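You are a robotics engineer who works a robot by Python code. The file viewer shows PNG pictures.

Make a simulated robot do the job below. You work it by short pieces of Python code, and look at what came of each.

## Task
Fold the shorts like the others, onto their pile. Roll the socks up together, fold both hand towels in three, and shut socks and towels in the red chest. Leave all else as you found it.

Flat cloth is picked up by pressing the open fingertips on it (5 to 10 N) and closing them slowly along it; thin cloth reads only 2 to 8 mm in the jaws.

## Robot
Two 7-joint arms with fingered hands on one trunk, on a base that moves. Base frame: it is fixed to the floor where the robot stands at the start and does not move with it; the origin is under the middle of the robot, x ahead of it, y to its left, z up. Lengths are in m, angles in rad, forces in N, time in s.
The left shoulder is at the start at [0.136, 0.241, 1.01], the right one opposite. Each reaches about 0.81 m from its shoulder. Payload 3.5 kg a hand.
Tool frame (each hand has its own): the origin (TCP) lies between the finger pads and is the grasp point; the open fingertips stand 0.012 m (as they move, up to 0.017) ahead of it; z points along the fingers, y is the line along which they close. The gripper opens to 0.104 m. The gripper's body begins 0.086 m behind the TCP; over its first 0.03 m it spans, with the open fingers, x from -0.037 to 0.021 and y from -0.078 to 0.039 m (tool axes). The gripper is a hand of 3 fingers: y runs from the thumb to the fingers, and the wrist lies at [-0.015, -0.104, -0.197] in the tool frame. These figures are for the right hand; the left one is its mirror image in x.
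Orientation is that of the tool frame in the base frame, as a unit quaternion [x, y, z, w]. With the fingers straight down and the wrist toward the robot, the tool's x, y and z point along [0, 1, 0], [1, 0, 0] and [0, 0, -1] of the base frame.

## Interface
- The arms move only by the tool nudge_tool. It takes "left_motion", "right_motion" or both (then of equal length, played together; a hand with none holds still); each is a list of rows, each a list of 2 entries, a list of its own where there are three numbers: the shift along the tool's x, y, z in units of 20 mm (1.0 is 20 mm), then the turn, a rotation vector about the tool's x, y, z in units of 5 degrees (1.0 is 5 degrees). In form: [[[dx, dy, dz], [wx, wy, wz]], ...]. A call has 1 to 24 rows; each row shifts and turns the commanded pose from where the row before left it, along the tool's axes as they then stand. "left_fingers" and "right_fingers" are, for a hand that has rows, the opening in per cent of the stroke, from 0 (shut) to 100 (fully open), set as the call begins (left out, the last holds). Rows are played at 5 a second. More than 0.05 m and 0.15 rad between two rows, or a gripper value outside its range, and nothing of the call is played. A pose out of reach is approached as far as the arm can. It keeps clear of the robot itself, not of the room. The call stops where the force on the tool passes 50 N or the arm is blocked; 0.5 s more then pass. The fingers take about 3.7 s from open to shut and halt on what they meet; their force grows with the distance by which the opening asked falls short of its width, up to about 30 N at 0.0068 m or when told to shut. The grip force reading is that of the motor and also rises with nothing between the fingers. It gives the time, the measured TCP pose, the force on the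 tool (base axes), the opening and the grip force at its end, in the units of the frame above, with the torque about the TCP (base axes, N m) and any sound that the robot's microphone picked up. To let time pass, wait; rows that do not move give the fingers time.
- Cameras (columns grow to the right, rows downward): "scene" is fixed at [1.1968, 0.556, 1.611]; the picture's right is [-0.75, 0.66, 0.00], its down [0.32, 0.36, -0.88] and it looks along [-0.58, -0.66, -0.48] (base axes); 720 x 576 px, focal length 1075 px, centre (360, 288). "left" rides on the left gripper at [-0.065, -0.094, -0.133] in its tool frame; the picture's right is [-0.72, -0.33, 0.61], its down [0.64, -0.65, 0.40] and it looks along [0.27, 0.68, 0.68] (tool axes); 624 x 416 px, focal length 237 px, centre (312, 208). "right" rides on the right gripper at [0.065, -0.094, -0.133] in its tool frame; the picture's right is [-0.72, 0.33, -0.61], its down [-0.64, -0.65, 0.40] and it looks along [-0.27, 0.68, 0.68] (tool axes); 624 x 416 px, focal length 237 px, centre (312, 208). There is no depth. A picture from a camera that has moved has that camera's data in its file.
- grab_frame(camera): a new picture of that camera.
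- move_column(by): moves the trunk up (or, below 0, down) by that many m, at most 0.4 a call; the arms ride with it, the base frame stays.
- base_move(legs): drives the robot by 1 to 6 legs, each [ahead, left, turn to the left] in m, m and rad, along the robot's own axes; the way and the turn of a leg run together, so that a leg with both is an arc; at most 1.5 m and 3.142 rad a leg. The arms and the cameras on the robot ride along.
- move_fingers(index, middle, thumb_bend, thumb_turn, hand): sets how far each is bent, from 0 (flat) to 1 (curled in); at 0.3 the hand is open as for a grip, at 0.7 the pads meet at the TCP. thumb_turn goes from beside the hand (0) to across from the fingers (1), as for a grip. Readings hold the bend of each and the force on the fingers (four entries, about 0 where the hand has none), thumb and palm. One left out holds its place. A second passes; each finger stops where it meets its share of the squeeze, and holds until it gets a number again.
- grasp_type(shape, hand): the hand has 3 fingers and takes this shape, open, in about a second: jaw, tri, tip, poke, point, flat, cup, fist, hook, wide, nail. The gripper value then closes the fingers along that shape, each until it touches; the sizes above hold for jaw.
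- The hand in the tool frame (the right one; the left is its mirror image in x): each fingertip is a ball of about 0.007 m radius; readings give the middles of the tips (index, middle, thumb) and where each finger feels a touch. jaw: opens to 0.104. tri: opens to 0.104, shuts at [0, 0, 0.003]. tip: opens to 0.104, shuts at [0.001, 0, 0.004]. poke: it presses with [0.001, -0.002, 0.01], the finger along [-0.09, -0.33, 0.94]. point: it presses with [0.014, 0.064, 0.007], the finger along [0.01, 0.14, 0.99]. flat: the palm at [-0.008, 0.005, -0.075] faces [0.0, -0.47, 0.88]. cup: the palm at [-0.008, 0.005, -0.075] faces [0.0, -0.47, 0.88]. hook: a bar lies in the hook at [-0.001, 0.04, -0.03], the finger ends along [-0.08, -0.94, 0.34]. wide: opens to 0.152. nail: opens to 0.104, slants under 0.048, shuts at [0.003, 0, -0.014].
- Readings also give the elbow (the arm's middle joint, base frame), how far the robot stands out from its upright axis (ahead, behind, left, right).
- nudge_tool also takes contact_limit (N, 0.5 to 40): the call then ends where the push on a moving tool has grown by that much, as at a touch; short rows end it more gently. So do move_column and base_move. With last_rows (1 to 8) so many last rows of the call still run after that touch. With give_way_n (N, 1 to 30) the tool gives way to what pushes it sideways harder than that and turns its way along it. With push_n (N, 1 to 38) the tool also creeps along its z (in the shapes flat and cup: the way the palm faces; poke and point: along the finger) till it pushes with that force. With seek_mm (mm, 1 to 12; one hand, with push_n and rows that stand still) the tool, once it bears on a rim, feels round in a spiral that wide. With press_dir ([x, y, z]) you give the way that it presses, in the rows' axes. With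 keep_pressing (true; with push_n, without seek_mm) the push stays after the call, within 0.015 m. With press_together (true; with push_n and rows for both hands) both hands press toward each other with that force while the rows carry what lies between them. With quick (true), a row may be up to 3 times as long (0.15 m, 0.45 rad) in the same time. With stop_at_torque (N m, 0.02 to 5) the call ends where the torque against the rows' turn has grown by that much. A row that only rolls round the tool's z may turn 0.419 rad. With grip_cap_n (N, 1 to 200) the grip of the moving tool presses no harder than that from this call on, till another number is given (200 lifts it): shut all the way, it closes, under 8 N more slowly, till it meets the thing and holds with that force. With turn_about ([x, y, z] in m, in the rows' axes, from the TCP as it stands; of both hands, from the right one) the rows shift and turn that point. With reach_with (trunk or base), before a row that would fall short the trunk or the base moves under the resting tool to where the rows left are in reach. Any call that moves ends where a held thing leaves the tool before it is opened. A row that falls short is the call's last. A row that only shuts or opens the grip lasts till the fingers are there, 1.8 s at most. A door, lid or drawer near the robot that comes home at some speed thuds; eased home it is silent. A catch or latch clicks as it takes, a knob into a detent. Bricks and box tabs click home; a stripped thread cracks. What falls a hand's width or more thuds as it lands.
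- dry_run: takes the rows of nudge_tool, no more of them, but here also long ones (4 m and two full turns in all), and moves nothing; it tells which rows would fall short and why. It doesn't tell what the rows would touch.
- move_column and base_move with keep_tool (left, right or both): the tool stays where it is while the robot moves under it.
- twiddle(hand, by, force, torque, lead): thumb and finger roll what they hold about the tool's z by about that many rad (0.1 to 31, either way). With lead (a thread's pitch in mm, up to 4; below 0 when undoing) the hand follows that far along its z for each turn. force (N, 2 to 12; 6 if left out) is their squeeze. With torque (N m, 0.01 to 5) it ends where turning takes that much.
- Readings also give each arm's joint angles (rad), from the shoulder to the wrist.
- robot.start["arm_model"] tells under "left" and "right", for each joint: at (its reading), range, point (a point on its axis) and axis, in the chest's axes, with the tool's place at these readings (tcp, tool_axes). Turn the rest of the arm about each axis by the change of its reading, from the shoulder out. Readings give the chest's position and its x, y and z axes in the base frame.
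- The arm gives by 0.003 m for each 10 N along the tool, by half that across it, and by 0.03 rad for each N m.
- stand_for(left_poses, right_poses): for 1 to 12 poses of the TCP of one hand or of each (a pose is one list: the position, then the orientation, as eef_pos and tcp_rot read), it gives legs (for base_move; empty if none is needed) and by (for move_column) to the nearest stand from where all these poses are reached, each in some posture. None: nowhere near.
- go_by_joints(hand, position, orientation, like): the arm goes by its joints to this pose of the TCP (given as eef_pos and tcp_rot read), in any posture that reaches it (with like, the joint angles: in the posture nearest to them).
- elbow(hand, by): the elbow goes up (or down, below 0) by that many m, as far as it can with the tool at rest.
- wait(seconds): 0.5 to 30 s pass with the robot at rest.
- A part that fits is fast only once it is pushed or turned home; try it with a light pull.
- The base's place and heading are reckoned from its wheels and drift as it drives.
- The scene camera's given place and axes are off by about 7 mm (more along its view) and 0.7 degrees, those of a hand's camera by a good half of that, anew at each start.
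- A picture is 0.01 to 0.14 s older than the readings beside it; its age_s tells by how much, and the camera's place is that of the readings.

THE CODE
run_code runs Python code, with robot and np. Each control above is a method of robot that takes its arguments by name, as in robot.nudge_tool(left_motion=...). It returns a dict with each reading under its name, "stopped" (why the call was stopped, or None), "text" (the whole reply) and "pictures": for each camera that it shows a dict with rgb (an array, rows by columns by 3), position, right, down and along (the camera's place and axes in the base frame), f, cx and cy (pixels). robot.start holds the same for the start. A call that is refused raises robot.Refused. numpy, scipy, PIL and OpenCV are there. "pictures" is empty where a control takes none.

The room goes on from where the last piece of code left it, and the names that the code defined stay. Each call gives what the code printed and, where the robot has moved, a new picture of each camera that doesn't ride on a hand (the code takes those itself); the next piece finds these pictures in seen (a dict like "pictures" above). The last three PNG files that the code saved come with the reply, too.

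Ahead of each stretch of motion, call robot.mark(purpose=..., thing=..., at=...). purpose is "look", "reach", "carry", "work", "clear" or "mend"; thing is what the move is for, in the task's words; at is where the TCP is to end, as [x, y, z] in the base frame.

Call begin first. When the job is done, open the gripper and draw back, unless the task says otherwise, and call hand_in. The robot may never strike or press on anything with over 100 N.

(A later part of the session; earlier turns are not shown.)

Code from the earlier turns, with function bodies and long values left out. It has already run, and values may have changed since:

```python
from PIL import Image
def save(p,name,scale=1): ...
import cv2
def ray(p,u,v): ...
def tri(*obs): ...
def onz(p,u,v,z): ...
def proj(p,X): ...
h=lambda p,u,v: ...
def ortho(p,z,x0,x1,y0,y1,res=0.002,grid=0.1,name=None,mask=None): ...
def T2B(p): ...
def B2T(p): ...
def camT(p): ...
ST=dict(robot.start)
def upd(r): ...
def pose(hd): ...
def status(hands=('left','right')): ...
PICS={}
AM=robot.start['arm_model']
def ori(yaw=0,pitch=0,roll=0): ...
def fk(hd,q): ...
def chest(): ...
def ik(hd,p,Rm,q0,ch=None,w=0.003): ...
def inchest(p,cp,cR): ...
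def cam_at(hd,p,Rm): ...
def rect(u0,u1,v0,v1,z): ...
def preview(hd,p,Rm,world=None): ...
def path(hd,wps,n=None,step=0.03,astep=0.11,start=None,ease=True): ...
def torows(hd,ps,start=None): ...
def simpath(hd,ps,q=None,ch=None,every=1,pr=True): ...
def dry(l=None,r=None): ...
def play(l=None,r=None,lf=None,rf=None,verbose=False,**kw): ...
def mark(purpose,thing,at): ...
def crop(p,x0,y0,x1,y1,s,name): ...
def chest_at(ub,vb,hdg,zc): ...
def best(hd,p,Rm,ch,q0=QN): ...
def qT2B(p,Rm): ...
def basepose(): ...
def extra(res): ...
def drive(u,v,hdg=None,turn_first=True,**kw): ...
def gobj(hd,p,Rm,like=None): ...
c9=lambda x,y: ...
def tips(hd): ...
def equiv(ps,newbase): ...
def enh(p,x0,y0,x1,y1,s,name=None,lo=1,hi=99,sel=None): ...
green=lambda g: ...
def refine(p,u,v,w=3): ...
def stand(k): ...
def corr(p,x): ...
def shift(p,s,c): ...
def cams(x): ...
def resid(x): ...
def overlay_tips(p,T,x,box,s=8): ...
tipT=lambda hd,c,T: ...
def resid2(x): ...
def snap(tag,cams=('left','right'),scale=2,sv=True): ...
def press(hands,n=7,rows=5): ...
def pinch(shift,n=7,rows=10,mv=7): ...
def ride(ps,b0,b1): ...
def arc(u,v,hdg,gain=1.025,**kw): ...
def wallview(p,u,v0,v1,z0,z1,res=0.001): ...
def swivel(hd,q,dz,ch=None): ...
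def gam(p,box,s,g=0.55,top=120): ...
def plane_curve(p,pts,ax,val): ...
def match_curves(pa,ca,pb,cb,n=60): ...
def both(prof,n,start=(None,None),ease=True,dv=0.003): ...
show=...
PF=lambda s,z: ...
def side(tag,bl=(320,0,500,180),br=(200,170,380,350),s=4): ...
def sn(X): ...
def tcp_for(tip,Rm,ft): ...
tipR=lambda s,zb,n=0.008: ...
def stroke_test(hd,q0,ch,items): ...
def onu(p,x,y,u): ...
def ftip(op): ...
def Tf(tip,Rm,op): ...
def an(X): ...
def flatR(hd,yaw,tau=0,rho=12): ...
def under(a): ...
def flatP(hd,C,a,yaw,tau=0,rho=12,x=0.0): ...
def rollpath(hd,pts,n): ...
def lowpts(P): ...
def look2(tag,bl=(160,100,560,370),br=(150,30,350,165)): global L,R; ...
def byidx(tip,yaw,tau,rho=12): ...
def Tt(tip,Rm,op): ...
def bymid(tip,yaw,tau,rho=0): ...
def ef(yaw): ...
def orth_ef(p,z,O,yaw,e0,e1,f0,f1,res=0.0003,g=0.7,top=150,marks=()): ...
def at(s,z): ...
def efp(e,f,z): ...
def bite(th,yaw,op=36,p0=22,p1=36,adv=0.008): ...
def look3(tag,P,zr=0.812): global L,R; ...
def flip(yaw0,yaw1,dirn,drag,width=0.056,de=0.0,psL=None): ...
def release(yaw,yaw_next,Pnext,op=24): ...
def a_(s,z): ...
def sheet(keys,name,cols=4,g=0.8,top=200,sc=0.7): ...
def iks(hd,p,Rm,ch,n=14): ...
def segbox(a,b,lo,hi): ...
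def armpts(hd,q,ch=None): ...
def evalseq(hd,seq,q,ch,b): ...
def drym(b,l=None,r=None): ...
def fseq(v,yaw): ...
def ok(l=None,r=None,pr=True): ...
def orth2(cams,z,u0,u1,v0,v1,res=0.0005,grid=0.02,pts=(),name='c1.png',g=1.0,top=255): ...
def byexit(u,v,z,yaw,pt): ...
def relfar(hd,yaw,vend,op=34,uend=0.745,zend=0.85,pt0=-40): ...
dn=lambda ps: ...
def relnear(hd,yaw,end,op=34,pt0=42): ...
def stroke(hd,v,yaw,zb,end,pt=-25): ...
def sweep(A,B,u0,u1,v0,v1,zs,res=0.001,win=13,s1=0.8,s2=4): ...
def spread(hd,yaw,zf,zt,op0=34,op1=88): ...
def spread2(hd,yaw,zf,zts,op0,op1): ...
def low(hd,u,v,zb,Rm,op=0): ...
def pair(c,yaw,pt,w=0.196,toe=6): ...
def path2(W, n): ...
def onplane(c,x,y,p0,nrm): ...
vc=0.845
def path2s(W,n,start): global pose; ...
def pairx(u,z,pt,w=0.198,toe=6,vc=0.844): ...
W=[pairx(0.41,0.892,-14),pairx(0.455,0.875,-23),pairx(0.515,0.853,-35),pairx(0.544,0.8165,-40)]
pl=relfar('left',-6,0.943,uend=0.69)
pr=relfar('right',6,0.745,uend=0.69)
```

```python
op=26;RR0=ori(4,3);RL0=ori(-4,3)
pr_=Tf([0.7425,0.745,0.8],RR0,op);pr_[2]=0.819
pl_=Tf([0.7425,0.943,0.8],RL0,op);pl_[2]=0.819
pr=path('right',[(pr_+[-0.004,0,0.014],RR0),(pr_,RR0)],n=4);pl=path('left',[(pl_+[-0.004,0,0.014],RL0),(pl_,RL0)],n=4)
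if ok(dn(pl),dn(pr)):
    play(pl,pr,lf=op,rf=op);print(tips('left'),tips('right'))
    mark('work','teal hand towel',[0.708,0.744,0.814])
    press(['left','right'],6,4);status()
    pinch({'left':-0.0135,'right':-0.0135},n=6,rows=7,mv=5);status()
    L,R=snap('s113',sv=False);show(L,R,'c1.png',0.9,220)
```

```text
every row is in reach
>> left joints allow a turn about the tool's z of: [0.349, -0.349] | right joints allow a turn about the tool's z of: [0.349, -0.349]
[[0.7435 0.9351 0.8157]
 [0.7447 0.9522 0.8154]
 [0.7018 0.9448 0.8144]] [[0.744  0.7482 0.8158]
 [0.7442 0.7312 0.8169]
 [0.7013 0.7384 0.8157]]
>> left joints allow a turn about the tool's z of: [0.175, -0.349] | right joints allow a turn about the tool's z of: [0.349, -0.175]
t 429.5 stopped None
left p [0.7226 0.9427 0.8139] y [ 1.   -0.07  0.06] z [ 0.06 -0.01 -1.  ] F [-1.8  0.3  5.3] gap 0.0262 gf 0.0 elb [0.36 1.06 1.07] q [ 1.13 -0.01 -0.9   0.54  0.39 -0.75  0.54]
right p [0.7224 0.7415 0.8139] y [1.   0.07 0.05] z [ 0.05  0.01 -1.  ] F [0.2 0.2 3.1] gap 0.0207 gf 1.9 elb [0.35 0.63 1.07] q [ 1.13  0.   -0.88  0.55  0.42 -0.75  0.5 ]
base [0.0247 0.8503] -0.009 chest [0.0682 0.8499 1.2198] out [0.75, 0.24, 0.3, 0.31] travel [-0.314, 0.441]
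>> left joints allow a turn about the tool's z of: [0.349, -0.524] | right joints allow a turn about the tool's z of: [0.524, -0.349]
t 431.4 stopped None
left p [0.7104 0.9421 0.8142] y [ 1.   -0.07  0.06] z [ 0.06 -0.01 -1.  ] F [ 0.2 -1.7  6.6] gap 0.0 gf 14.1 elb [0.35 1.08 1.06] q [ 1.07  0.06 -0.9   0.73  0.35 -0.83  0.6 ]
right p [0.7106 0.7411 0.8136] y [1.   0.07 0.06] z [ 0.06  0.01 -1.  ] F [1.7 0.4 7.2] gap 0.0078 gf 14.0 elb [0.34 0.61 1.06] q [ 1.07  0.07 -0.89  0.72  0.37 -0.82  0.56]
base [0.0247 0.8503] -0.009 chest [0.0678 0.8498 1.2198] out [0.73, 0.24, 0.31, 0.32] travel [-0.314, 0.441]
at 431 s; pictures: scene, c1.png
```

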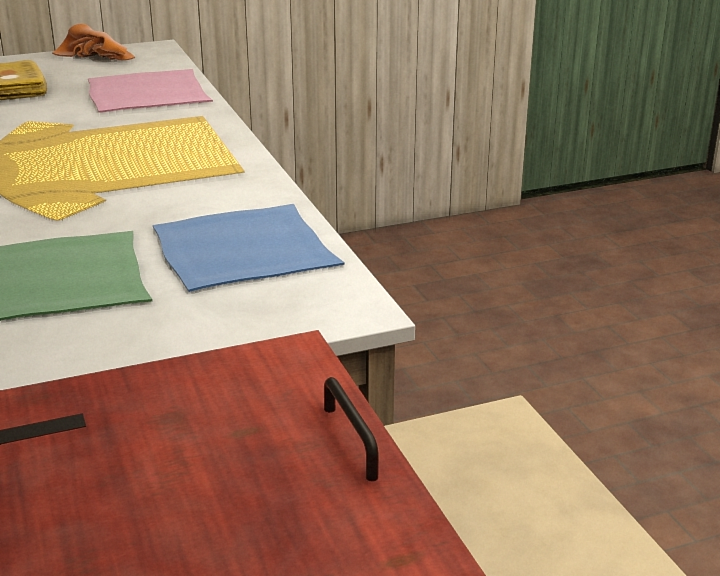

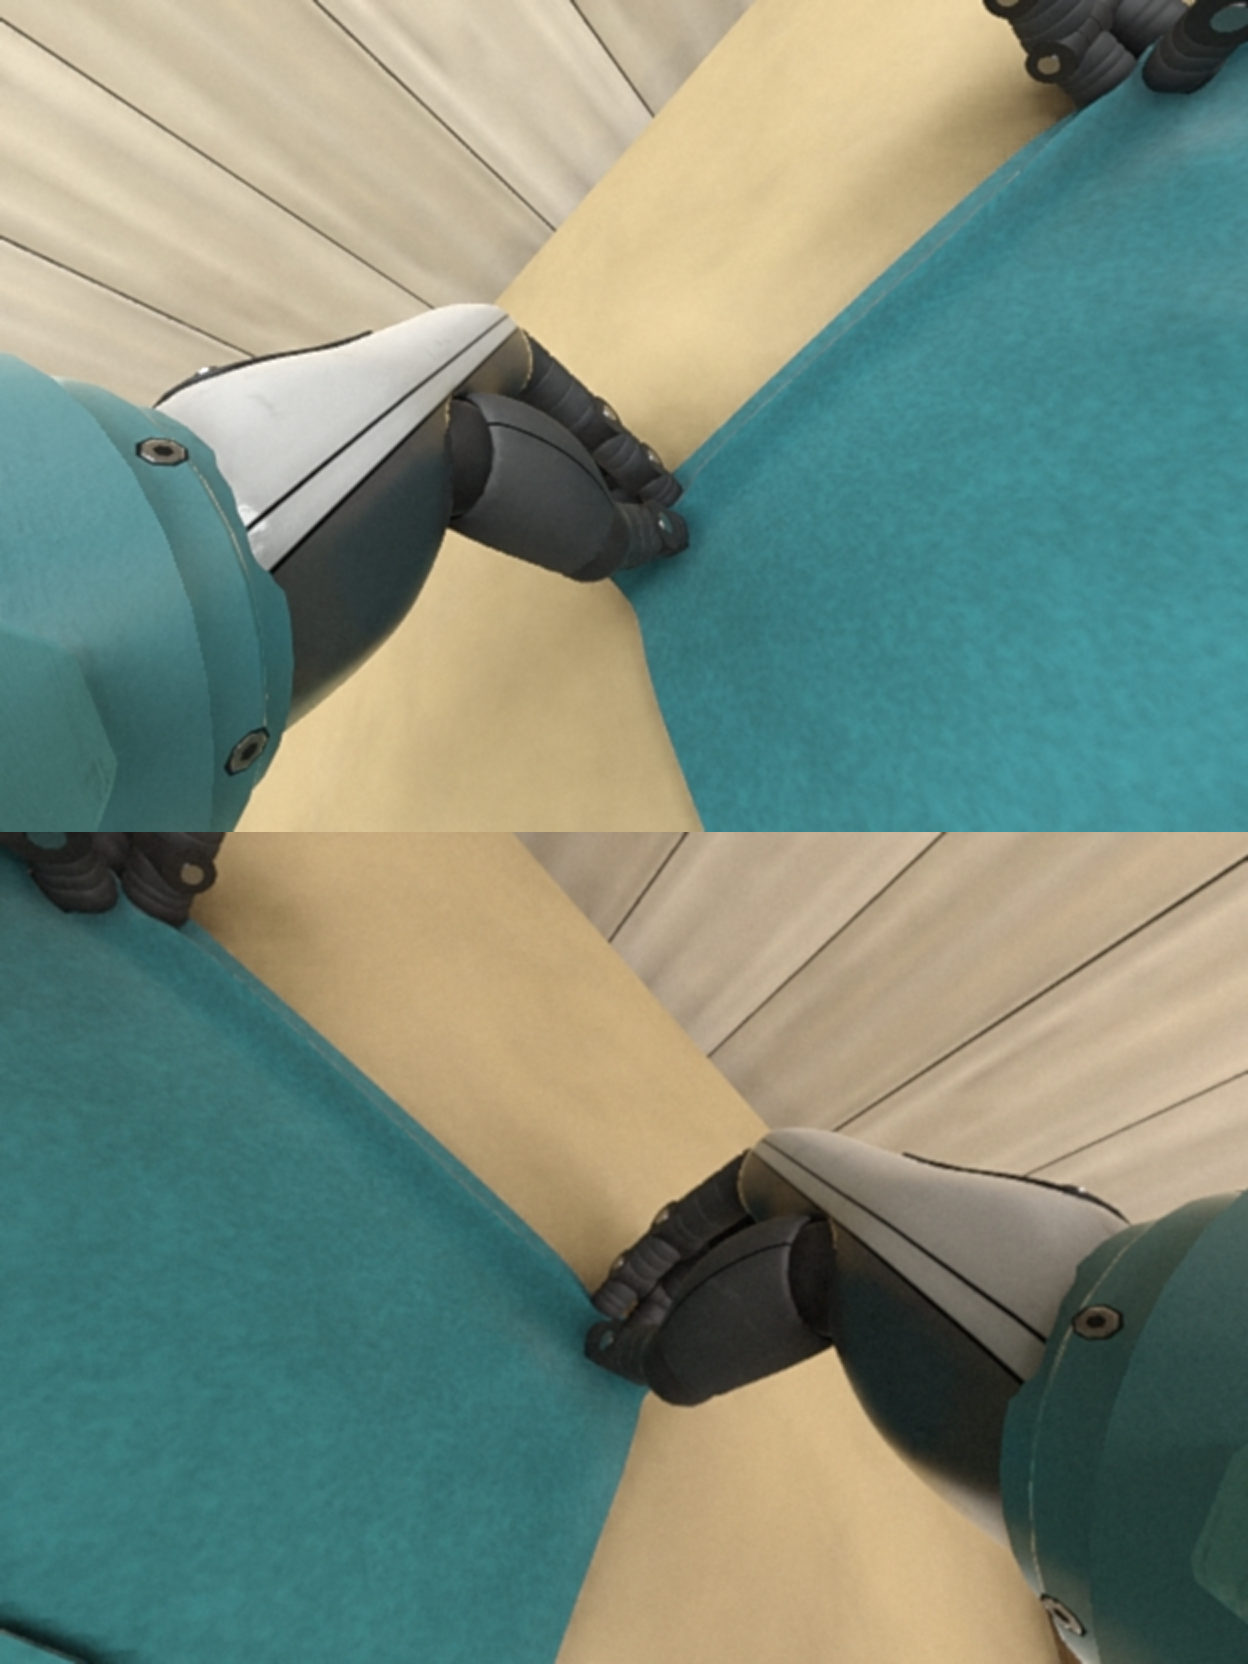

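```python
K=[(0.703,0.822,5),(0.668,0.852,13),(0.598,0.876,26),(0.527,0.858,37),(0.493,0.8215,42)]
W=[pairx(u,z,pt,0.201,4,0.843) for u,z,pt in K]
pl,pr=path2(W,18)
if ok(pl,pr):
    mark('work','teal hand towel',pr[-1][0]);play(pl[:6],pr[:6]);status()
    L,R=snap('s114',sv=False);show(L,R,'c1.png',0.9,220)
```

```text
every row is in reach
>> left joints allow a turn about the tool's z of: [1.745, -1.571] | right joints allow a turn about the tool's z of: [1.745, -1.745]
t 433.2 stopped None
left p [0.6521 0.9449 0.8634] y [ 0.96 -0.07  0.27] z [ 0.27 -0.02 -0.96] F [-2.  -1.5 -0.2] gap 0.0 gf 14.6 elb [0.3  1.16 1.  ] q [ 0.82  0.31 -0.9   1.48  0.06 -1.07  0.87]
right p [0.6513 0.7417 0.8628] y [0.96 0.06 0.27] z [ 0.26  0.02 -0.96] F [-0.4  0.7 -0.3] gap 0.0075 gf 14.4 elb [0.29 0.53 1.  ] q [ 0.81  0.32 -0.88  1.48  0.08 -1.05  0.85]
base [0.0248 0.8504] -0.009 chest [0.0691 0.8499 1.2197] out [0.67, 0.24, 0.39, 0.39] travel [-0.314, 0.441]
at 433 s; pictures: scene, c1.png
```

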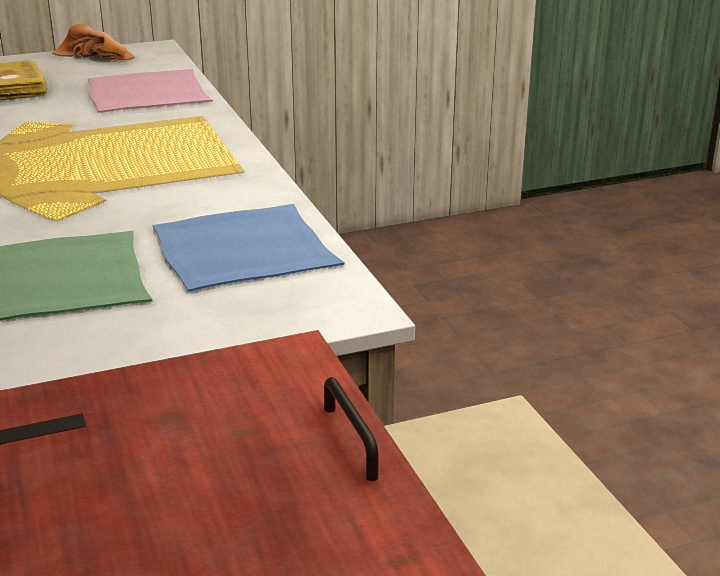

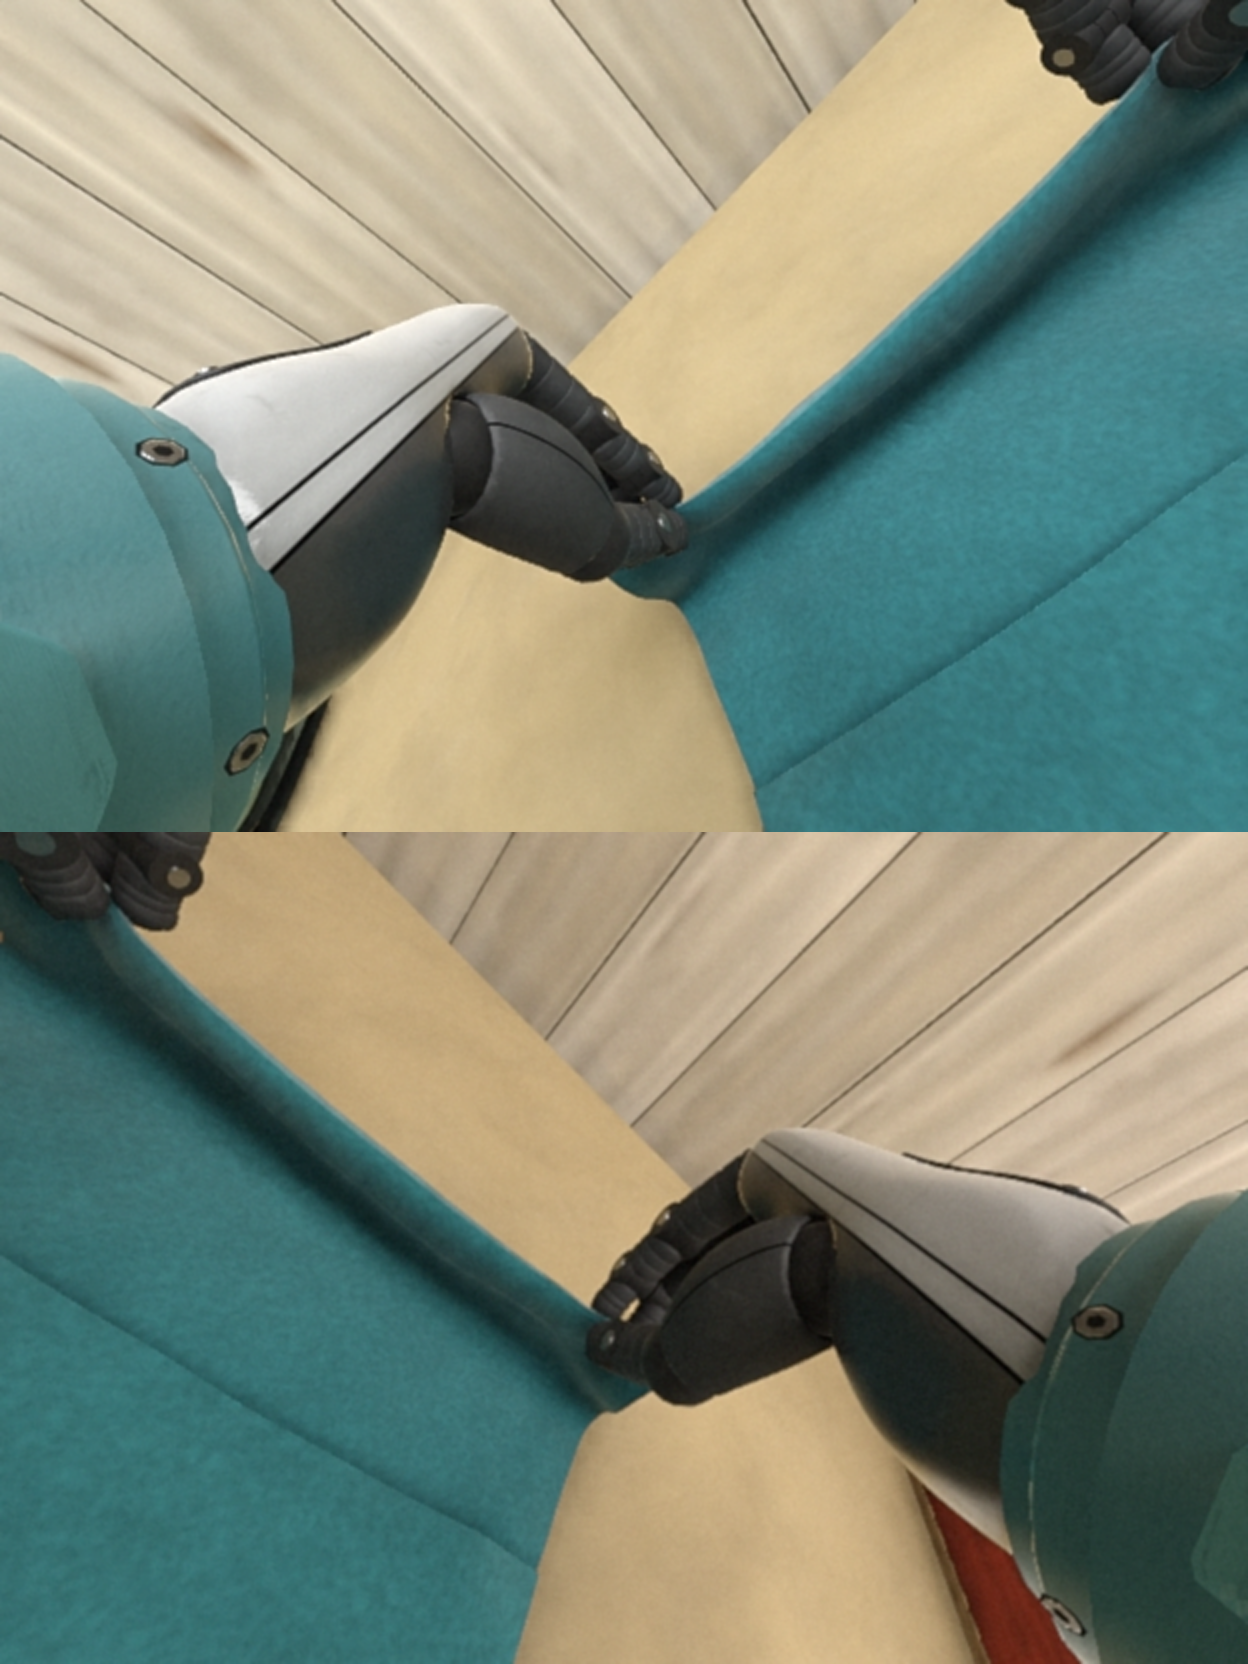

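```python
play(pl[6:],pr[6:]);status()
L,R=snap('s115',sv=False)
HL,HR=pair([0.47,0.843,0.93],0,3,0.24,8)
pl=relnear('left',-4,HL);pr=relnear('right',4,HR)
if ok(pl,pr):
    mark('clear','teal hand towel',HR[0]);play(pl,pr,lf=34,rf=34);status()
    L,R=snap('s116',sv=False);show(L,R,'c1.png',0.9,220)
    orth2((L,R),0.812,0.36,0.68,0.66,1.04,res=0.0006,name='c2.png',g=0.8,top=200)
```

```text
>> left joints allow a turn about the tool's z of: [2.269, -1.222] | right joints allow a turn about the tool's z of: [1.222, -2.269]
t 436.1 stopped None
left p [0.4865 0.9431 0.8288] y [ 0.74 -0.06  0.67] z [ 0.67 -0.04 -0.74] F [-3.8 -2.5  0.5] gap 0.0 gf 13.5 elb [0.14 1.21 0.94] q [ 0.23  0.49 -1.03  1.91 -1.03 -1.    1.49]
right p [0.4869 0.7428 0.8282] y [0.74 0.05 0.67] z [ 0.67  0.05 -0.74] F [-0.5 -0.1 -0.8] gap 0.0071 gf 13.8 elb [0.12 0.48 0.94] q [ 0.19  0.51 -0.98  1.92 -1.03 -0.94  1.48]
base [0.0247 0.8503] -0.009 chest [0.069  0.8499 1.2198] out [0.48, 0.24, 0.43, 0.44] travel [-0.314, 0.441]
every row is in reach
>> left joints allow a turn about the tool's z of: [4.189, -0.349] | right joints allow a turn about the tool's z of: [0.698, -4.189]
t 440.1 stopped None
left p [0.47   0.9634 0.93  ] y [ 0.99 -0.14  0.05] z [ 0.05 -0.01 -1.  ] F [-0.5 -0.7  0.2] gap 0.035 gf 0.1 elb [0.24 1.2  0.98] q [ 0.6   0.46 -0.74  2.26  0.24 -1.72  0.78]
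right p [0.4693 0.723  0.9302] y [0.99 0.14 0.06] z [ 0.06  0.   -1.  ] F [-0.6  0.4 -0.5] gap 0.0371 gf 0.0 elb [0.23 0.49 0.98] q [ 0.59  0.48 -0.72  2.27  0.26 -1.7   0.76]
base [0.0247 0.8503] -0.009 chest [0.0689 0.85   1.2198] out [0.5, 0.24, 0.43, 0.44] travel [-0.314, 0.441]
at 440 s; pictures: scene, c1.png, c2.png
```

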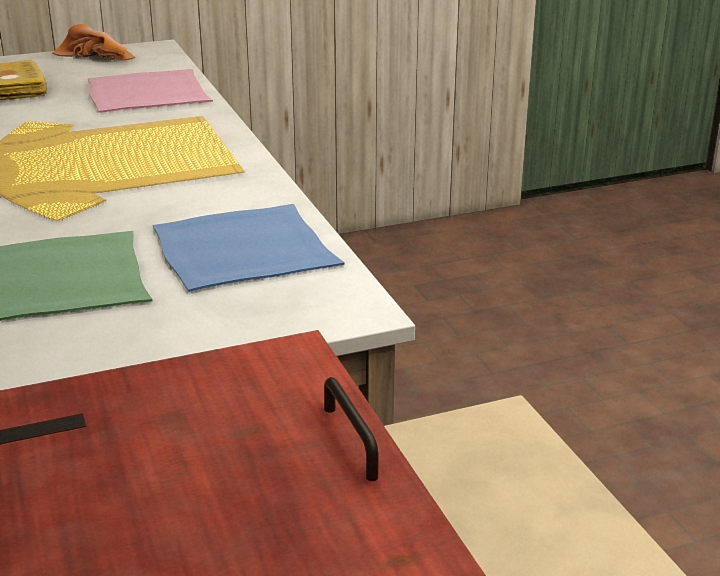

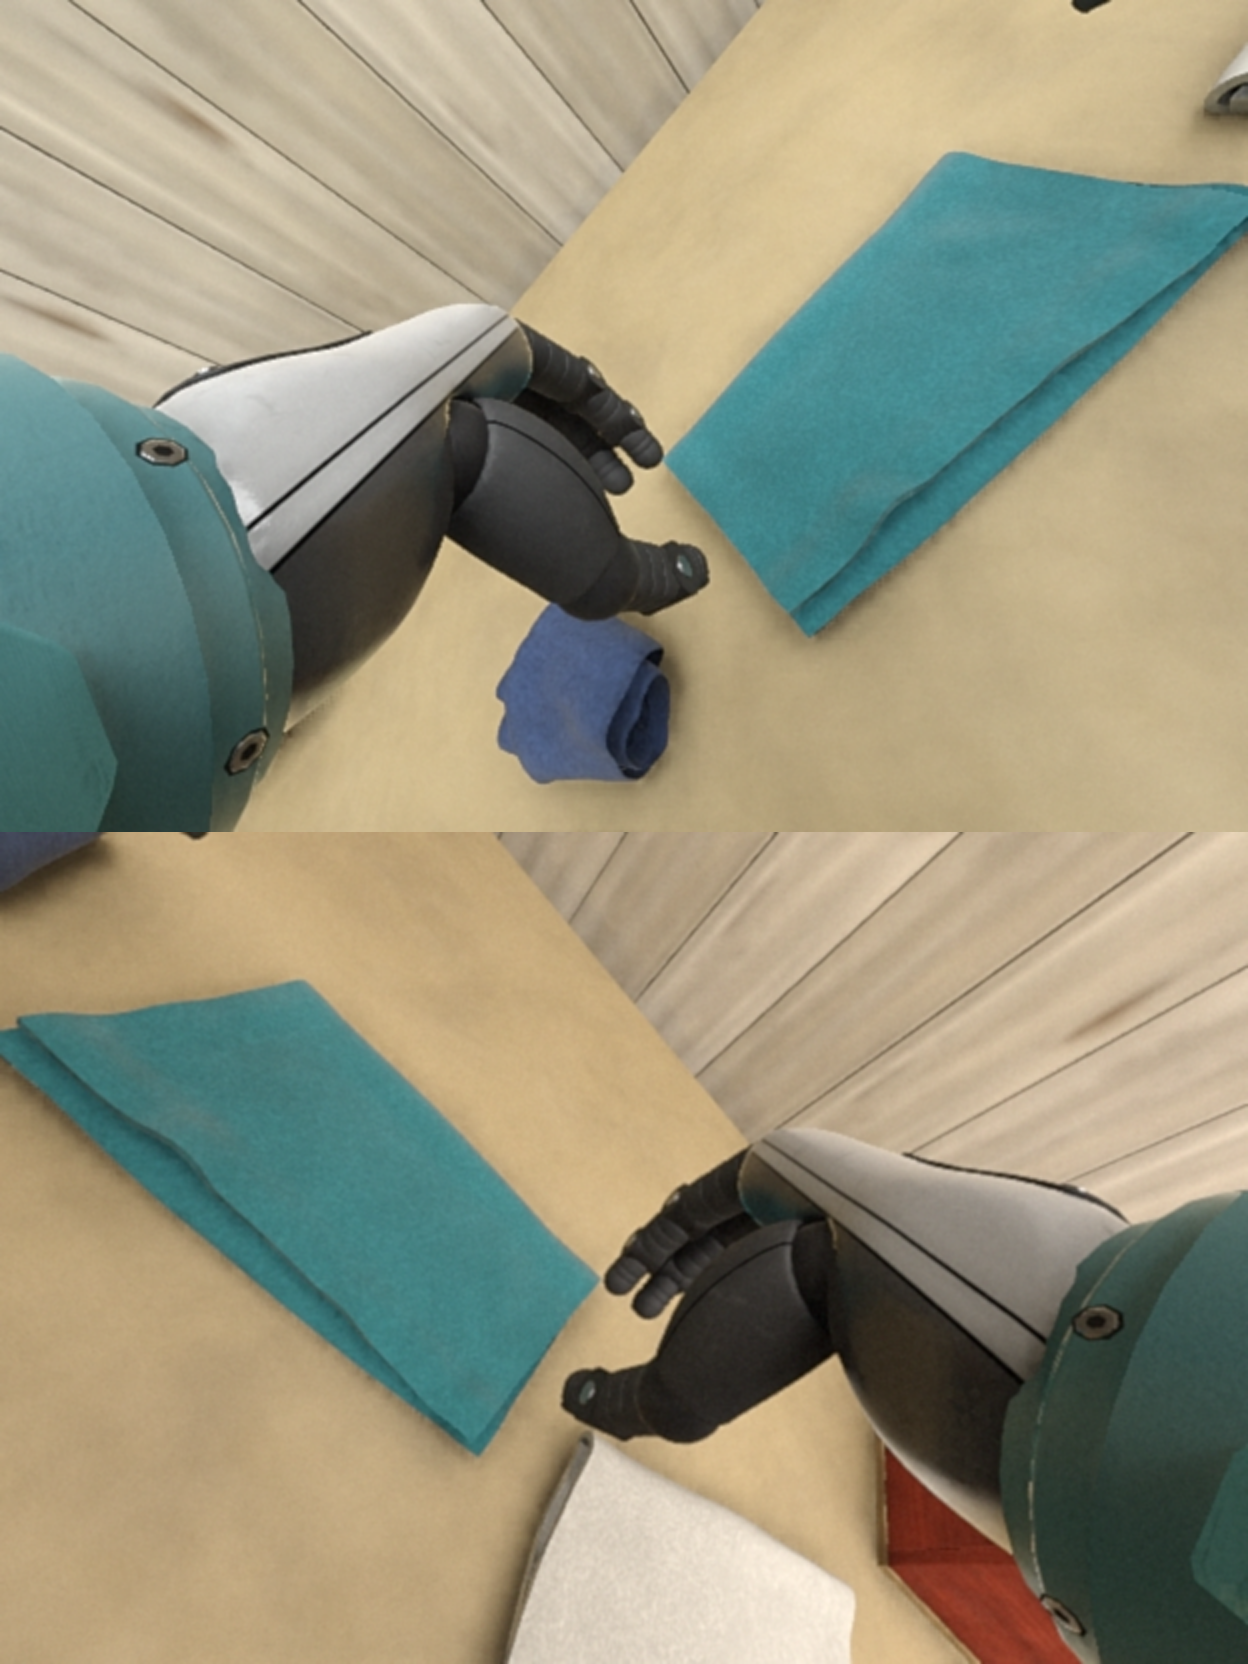

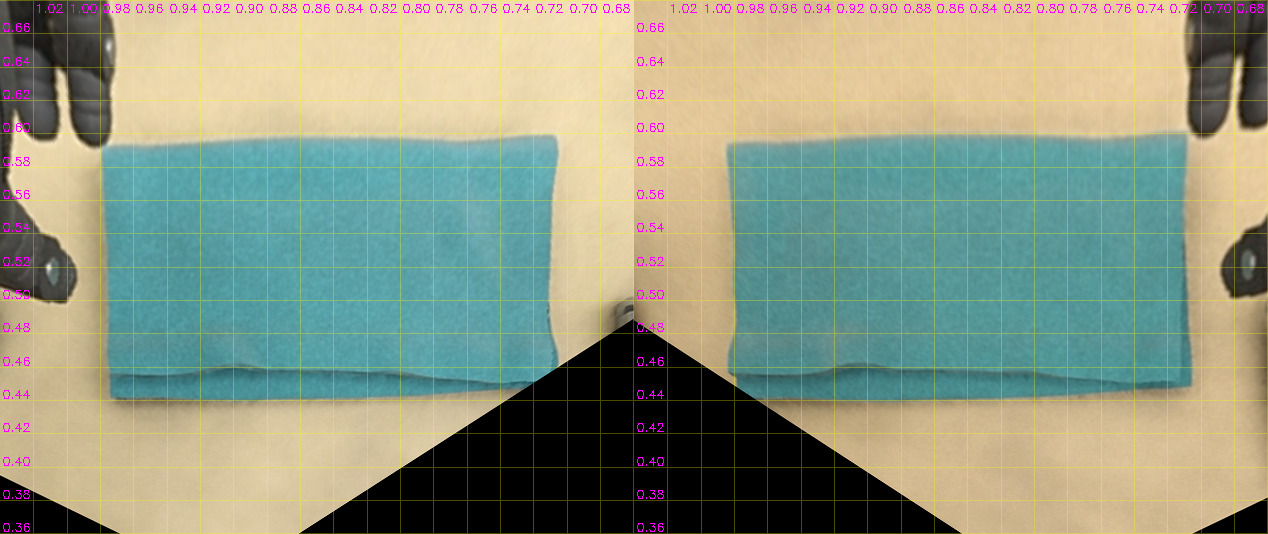

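```python
def gridcrop(p,box,s,g=0.7,top=200,step=10):
    im=np.ascontiguousarray(gam(p,box,s,g,top));x0,y0,x1,y1=box
    for x in range((x0//step+1)*step,x1,step):
        cv2.line(im,((x-x0)*s,0),((x-x0)*s,6),(255,255,0),1);cv2.putText(im,str(x),((x-x0)*s-12,18),0,0.4,(255,255,0),1)
    for y in range((y0//step+1)*step,y1,step):
        cv2.line(im,(0,(y-y0)*s),(6,(y-y0)*s),(255,255,0),1);cv2.putText(im,str(y),(8,(y-y0)*s+4),0,0.4,(255,255,0),1)
    return im
a=gridcrop(PICS['s87_r'],(380,10,624,210),4,step=20);b=gridcrop(PICS['s86_l'],(230,80,340,180),8)
Image.fromarray(np.hstack([a,b])).save('c1.png')
a=gridcrop(PICS['s105_l'],(50,100,230,230),5,step=20);b=gridcrop(PICS['s103_r'],(280,0,410,130),5,step=20)
Image.fromarray(np.hstack([a,b])).save('c2.png')
a=gridcrop(PICS['s0_l'],(310,0,624,270),4,step=20)
Image.fromarray(a).save('c3.png')
```

```text
at 440 s; pictures: c1.png, c2.png, c3.png
```

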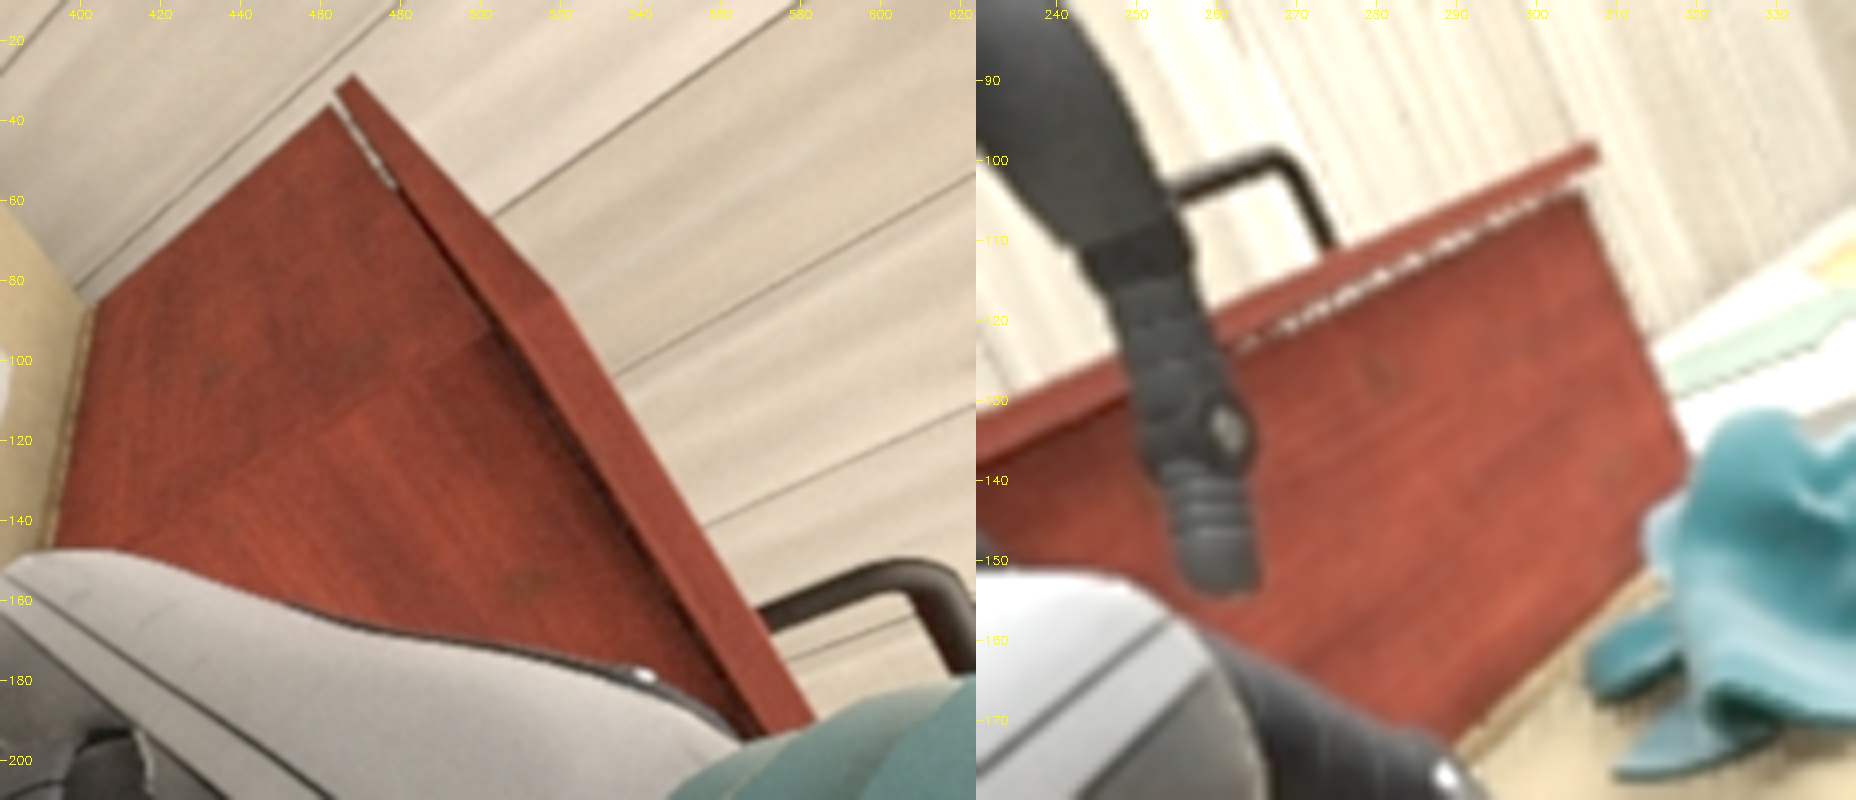

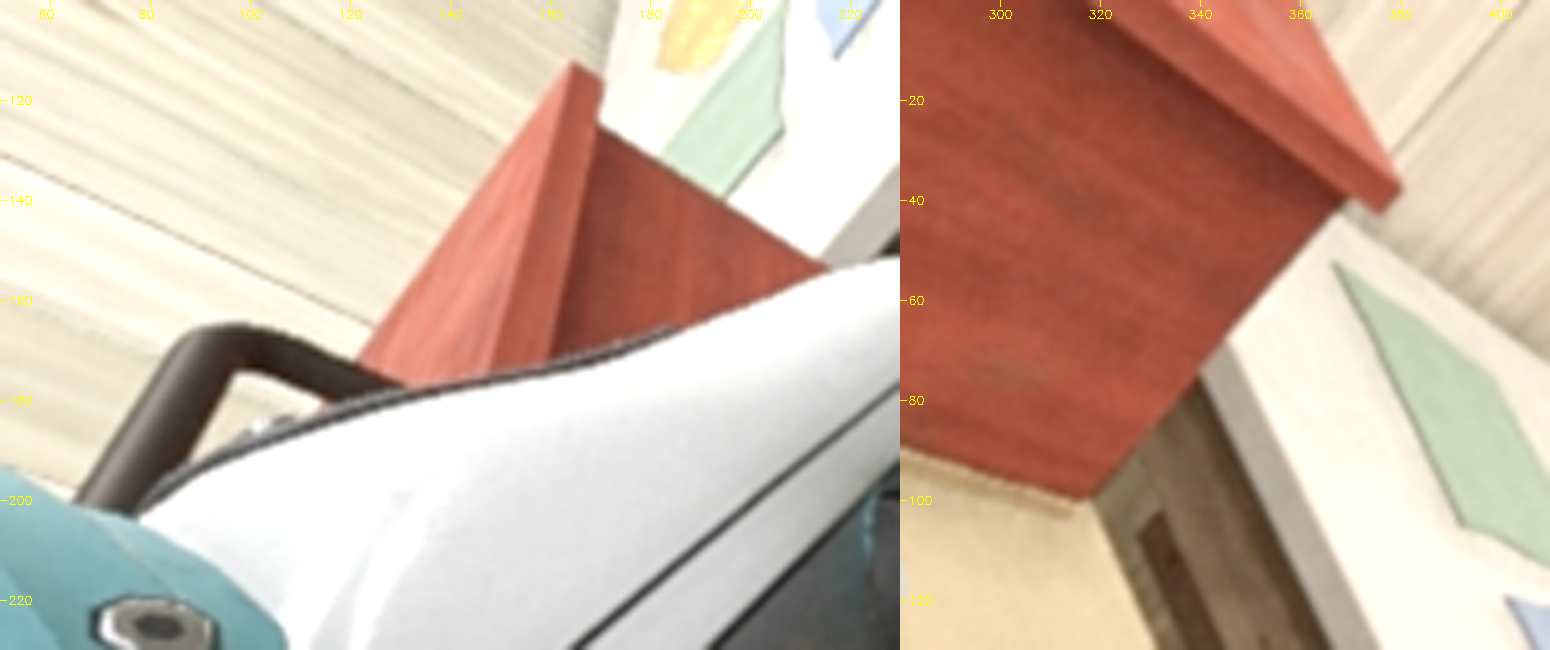

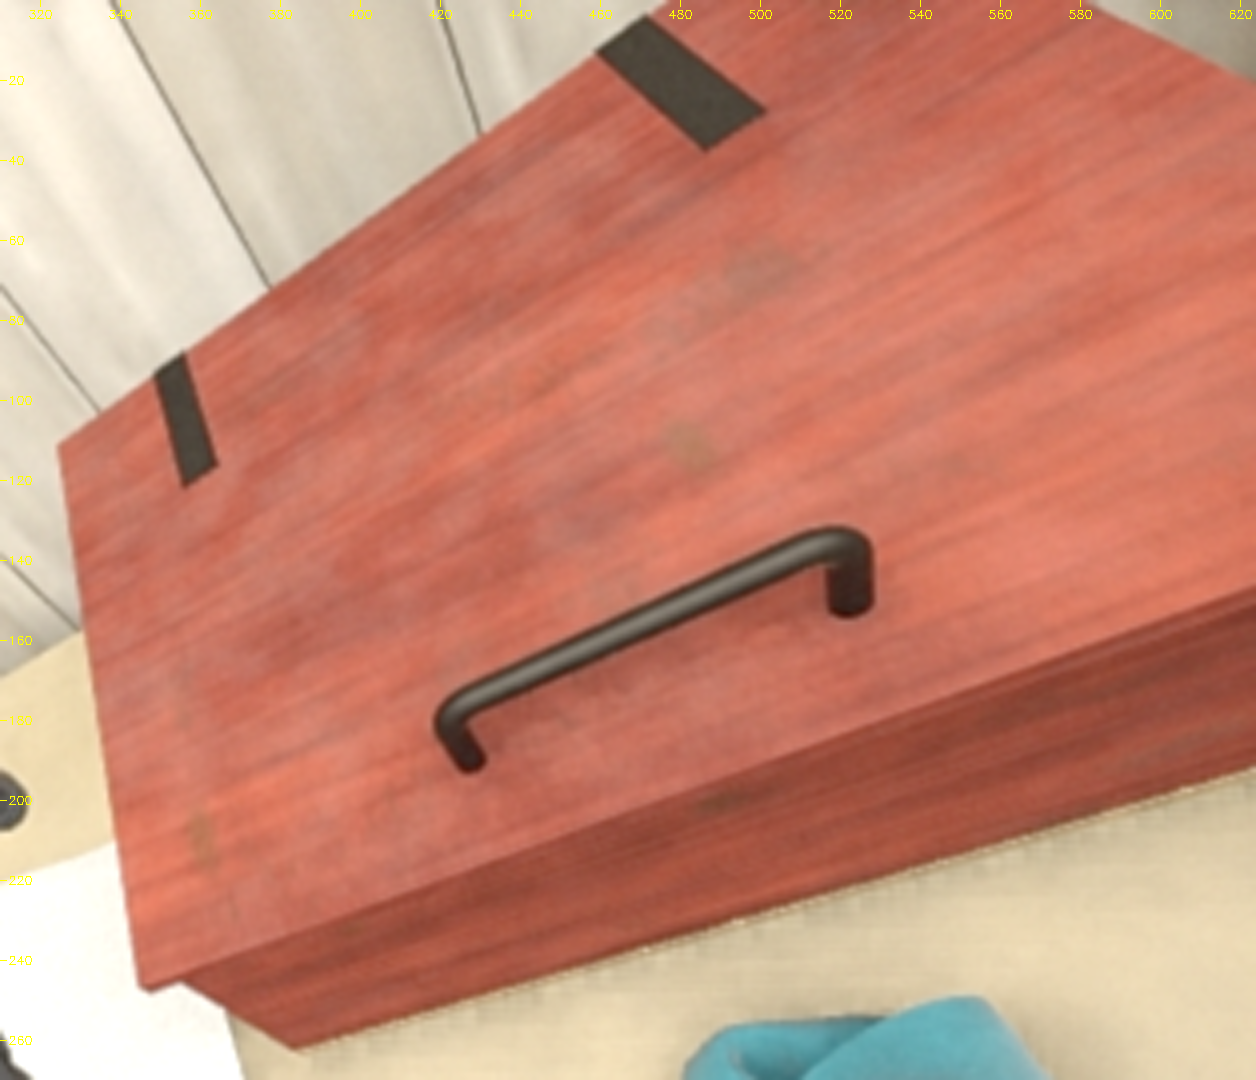

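```python
P=PICS
print('back-left top',tri((P['s87_r'],468,28.5),h(P['s94_l'],417,155),h(P['s94_r'],836,125),h(P['s90_r'],958,180),h(P['s97_r'],986,86),h(P['s92_r'],819,244)))
print('front-left top',onplane(P['s87_r'],519.5,83,[0,0.337,0],np.array([0,1.,0])))
print('front-left (s0_l,s0_r)',tri((P['s0_l'],345,247),(P['s0_r'],86.5,6.5)))
print('front-right top',tri((P['s105_l'],164.5,112),(P['s103_r'],381,37),h(P['s103_l'],401,241)),tri((P['s86_l'],306.5,97.5),(P['s0_s'],318.5,330.5)))
print('back-left s0',onz(P['s0_l'],324.5,111,0.973))
# handle from the scene camera
S=PICS['s108_s']
Image.fromarray(gridcrop(S,(300,360,400,495),7,0.6,200)).save('c1.png')
for nm,a,b in (('left foot',(427.5,190.5),(372,477)),('right foot',(522.5,151),(329.5,408.5))):
    print(nm,tri((P['s0_l'],)+a,(S,)+b))
```

```text
back-left top (array([0.9951, 0.348 , 0.9732]), [0.0015, 0.0021, 0.0013, 0.002, 0.0005, 0.0011])
front-left top [0.6186 0.337  0.9749]
front-left (s0_l,s0_r) (array([0.6   , 0.3306, 0.9733]), [0.0033, 0.0033])
front-right top (array([ 0.6138, -0.0839,  0.9719]), [0.0013, 0.0035, 0.0024]) (array([ 0.6006, -0.0726,  0.9731]), [0.0021, 0.0021])
back-left s0 [0.9824 0.3293 0.973 ]
left foot (array([0.6392, 0.1806, 0.9666]), [0.0035, 0.0035])
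right foot (array([0.6386, 0.0618, 0.968 ]), [0.0039, 0.0039])
at 440 s; pictures: c1.png
```

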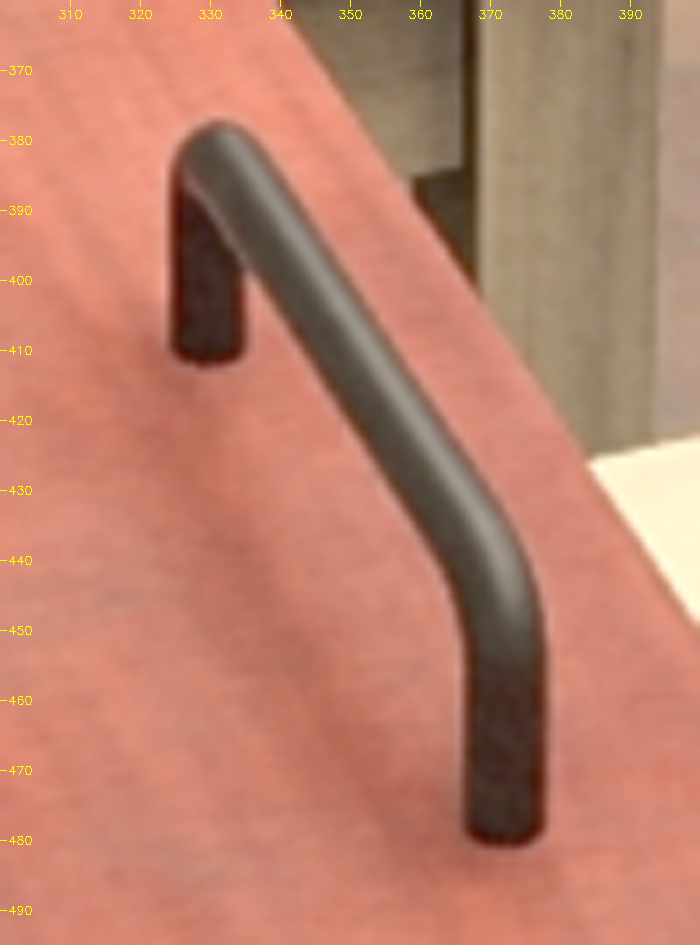

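```python
HU,HZ=0.995,0.961
def lidpose(th,r,pt,op,v=0.27,yaw=0,gap=0.007):
    t=np.radians(th);d=np.array([-np.cos(t),0,np.sin(t)]);nn=np.array([np.sin(t),0,np.cos(t)])
    Rm=ori(yaw,pt);return (Tt(np.array([HU,v,HZ])+r*d-gap*nn,Rm,op),Rm)
def lidseq(v,yaw):
    return [lidpose(-2,0.44,75,45,v,yaw),lidpose(-2,0.378,80,45,v,yaw),lidpose(5,0.375,80,45,v,yaw),lidpose(15,0.345,75,45,v,yaw),lidpose(35,0.34,62,40,v,yaw),lidpose(60,0.337,45,30,v,yaw),lidpose(80,0.337,35,22,v,yaw),lidpose(95,0.337,30,20,v,yaw),lidpose(105,0.337,30,20,v,yaw)]
ql=np.array(ST['left_joint angles'])
for b,v in [((0.11,0.15,-40),0.27),((0.11,0.22,-40),0.27),((0.11,0.22,-55),0.27),((0.11,0.28,-55),0.27),((0.11,0.10,-30),0.26),((0.11,0.30,-70),0.27)]:
  for zc in (1.22,1.32):
    ch=chest_at(*b,zc);q=ql;out=[]
    q,_,_=ik('left',*ride(pose('left'),basepose(),b),q,ch)
    for p,Rm in path('left',[lidseq(v,0)[0]],start=ride(pose('left'),basepose(),b),n=6): q,e,el=ik('left',p,Rm,q,ch)
    for p,Rm in lidseq(v,0):
        q,e,el=ik('left',p,Rm,q,ch);rg=np.array(AM['left']['range']);out.append('%.3f/%.2f/%.2f'%(e,np.minimum(q-rg[:,0],rg[:,1]-q).min(),el[2]))
    print(b,zc,' '.join(out))
```

```text
(0.11, 0.15, -40) 1.22 0.000/0.03/1.05 0.000/0.08/1.06 0.000/0.05/1.09 0.004/0.03/1.16 0.047/0.03/1.32 0.000/0.28/1.41 0.000/0.23/1.42 0.001/0.22/1.36 0.030/0.13/1.31
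(0.11, 0.15, -40) 1.32 0.000/0.14/1.09 0.000/0.20/1.09 0.000/0.20/1.12 0.000/0.26/1.16 0.000/0.11/1.30 0.000/0.42/1.38 0.000/0.42/1.46 0.001/0.10/1.41 0.040/0.03/1.40
(0.11, 0.22, -40) 1.22 0.000/0.03/1.00 0.000/0.08/1.02 0.000/0.10/1.03 0.000/0.06/1.08 0.031/0.03/1.12 0.000/0.41/1.16 0.000/0.57/1.20 0.000/0.48/1.29 0.034/0.16/1.31
(0.11, 0.22, -40) 1.32 0.000/0.18/1.06 0.000/0.23/1.07 0.000/0.25/1.08 0.000/0.34/1.11 0.000/0.18/1.18 0.000/0.48/1.22 0.000/0.76/1.25 0.001/0.40/1.35 0.043/0.16/1.36
(0.11, 0.22, -55) 1.22 0.000/0.03/1.03 0.000/0.05/1.04 0.000/0.03/1.06 0.014/0.03/1.12 0.070/0.03/1.12 0.000/0.26/1.16 0.000/0.65/1.24 0.000/0.55/1.30 0.008/0.18/1.32
(0.11, 0.22, -55) 1.32 0.000/0.03/1.08 0.000/0.08/1.08 0.000/0.07/1.11 0.000/0.11/1.15 0.006/0.03/1.20 0.000/0.28/1.23 0.000/0.64/1.32 0.000/0.36/1.38 0.007/0.03/1.38
(0.11, 0.28, -55) 1.22 0.000/0.03/0.99 0.000/0.06/1.00 0.000/0.06/1.02 0.005/0.03/1.06 0.051/0.03/1.10 0.000/0.28/1.14 0.000/0.43/1.17 0.000/0.74/1.24 0.012/0.17/1.32
(0.11, 0.28, -55) 1.32 0.000/0.03/1.06 0.000/0.08/1.06 0.000/0.09/1.08 0.000/0.15/1.12 0.000/0.08/1.20 0.000/0.34/1.24 0.000/0.63/1.24 0.000/0.89/1.29 0.013/0.17/1.37
(0.11, 0.1, -30) 1.22 0.000/0.10/1.06 0.000/0.18/1.06 0.000/0.17/1.09 0.000/0.07/1.15 0.022/0.03/1.26 0.000/0.49/1.19 0.000/0.75/1.22 0.011/0.18/1.32 0.052/0.16/1.30
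(0.11, 0.1, -30) 1.32 0.000/0.32/1.09 0.000/0.38/1.09 0.000/0.40/1.11 0.000/0.49/1.15 0.000/0.21/1.24 0.000/0.56/1.25 0.000/0.95/1.27 0.015/0.17/1.37 0.063/0.16/1.35
(0.11, 0.3, -70) 1.22 0.000/0.03/1.01 0.000/0.05/1.02 0.000/0.06/1.04 0.017/0.03/1.08 0.076/0.03/1.09 0.000/0.22/1.11 0.000/0.46/1.19 0.000/0.77/1.26 0.000/0.37/1.31
(0.11, 0.3, -70) 1.32 0.000/0.03/1.07 0.000/0.07/1.07 0.000/0.08/1.09 0.000/0.14/1.13 0.014/0.03/1.17 0.000/0.20/1.19 0.000/0.62/1.25 0.000/0.61/1.33 0.000/0.28/1.37
at 440 s; pictures: none, as the robot has not moved
```

```python
def drive(wps,gain=1.025,**kw):
    u0,v0,h0=basepose();legs=[]
    for u,v,hdg in wps:
        dh=np.radians(hdg-h0);a=np.radians(h0)+dh/2
        d=np.array([[np.cos(a),np.sin(a)],[-np.sin(a),np.cos(a)]])@np.array([u-u0,v-v0])
        k=(dh/2)/np.sin(dh/2) if abs(dh)>1e-4 else 1
        legs.append([float(d[0]*k*gain),float(d[1]*k*gain),float(dh)]);u0,v0,h0=u,v,hdg
    print('legs',np.round(legs,3));res=upd(robot.base_move(legs=legs,**kw));extra(res);return res
def arcpts(b0,b1,n=8):
    dh=np.radians(b1[2]-b0[2]);c=np.array([b1[0]-b0[0],b1[1]-b0[1]]);out=[]
    for s in np.linspace(0,1,n+1):
        k=np.sin(s*dh/2)/np.sin(dh/2) if abs(dh)>1e-4 else s;a=(s-1)*dh/2
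        p=np.array(b0[:2])+k*np.array([[np.cos(a),-np.sin(a)],[np.sin(a),np.cos(a)]])@c;out.append((p[0],p[1],b0[2]+s*(b1[2]-b0[2])))
    return out
bb=basepose()
for bs in arcpts(bb,(0.10,0.22,-40)): print(np.round(bs,3),ride(pose('left'),bb,bs)[0].round(3),ride(pose('right'),bb,bs)[0].round(3))
```

```text
[ 0.025  0.85  -0.511] [0.47  0.963 0.93 ] [0.469 0.723 0.93 ]
[ 0.058  0.776 -5.447] [0.511 0.851 0.93 ] [0.49  0.611 0.93 ]
[  0.084   0.7   -10.383] [0.542 0.735 0.93 ] [0.5   0.498 0.93 ]
[  0.104   0.622 -15.319] [0.564 0.617 0.93 ] [0.501 0.385 0.93 ]
[  0.117   0.542 -20.255] [0.574 0.498 0.93 ] [0.493 0.272 0.93 ]
[  0.123   0.461 -25.192] [0.575 0.378 0.93 ] [0.474 0.16  0.93 ]
[  0.122   0.38  -30.128] [0.565 0.258 0.93 ] [0.446 0.05  0.93 ]
[  0.115   0.3   -35.064] [0.546 0.14  0.93 ] [ 0.409 -0.057  0.93 ]
[  0.1    0.22 -40.  ] [0.516 0.024 0.93 ] [ 0.362 -0.161  0.93 ]
at 440 s; pictures: none, as the robot has not moved
```

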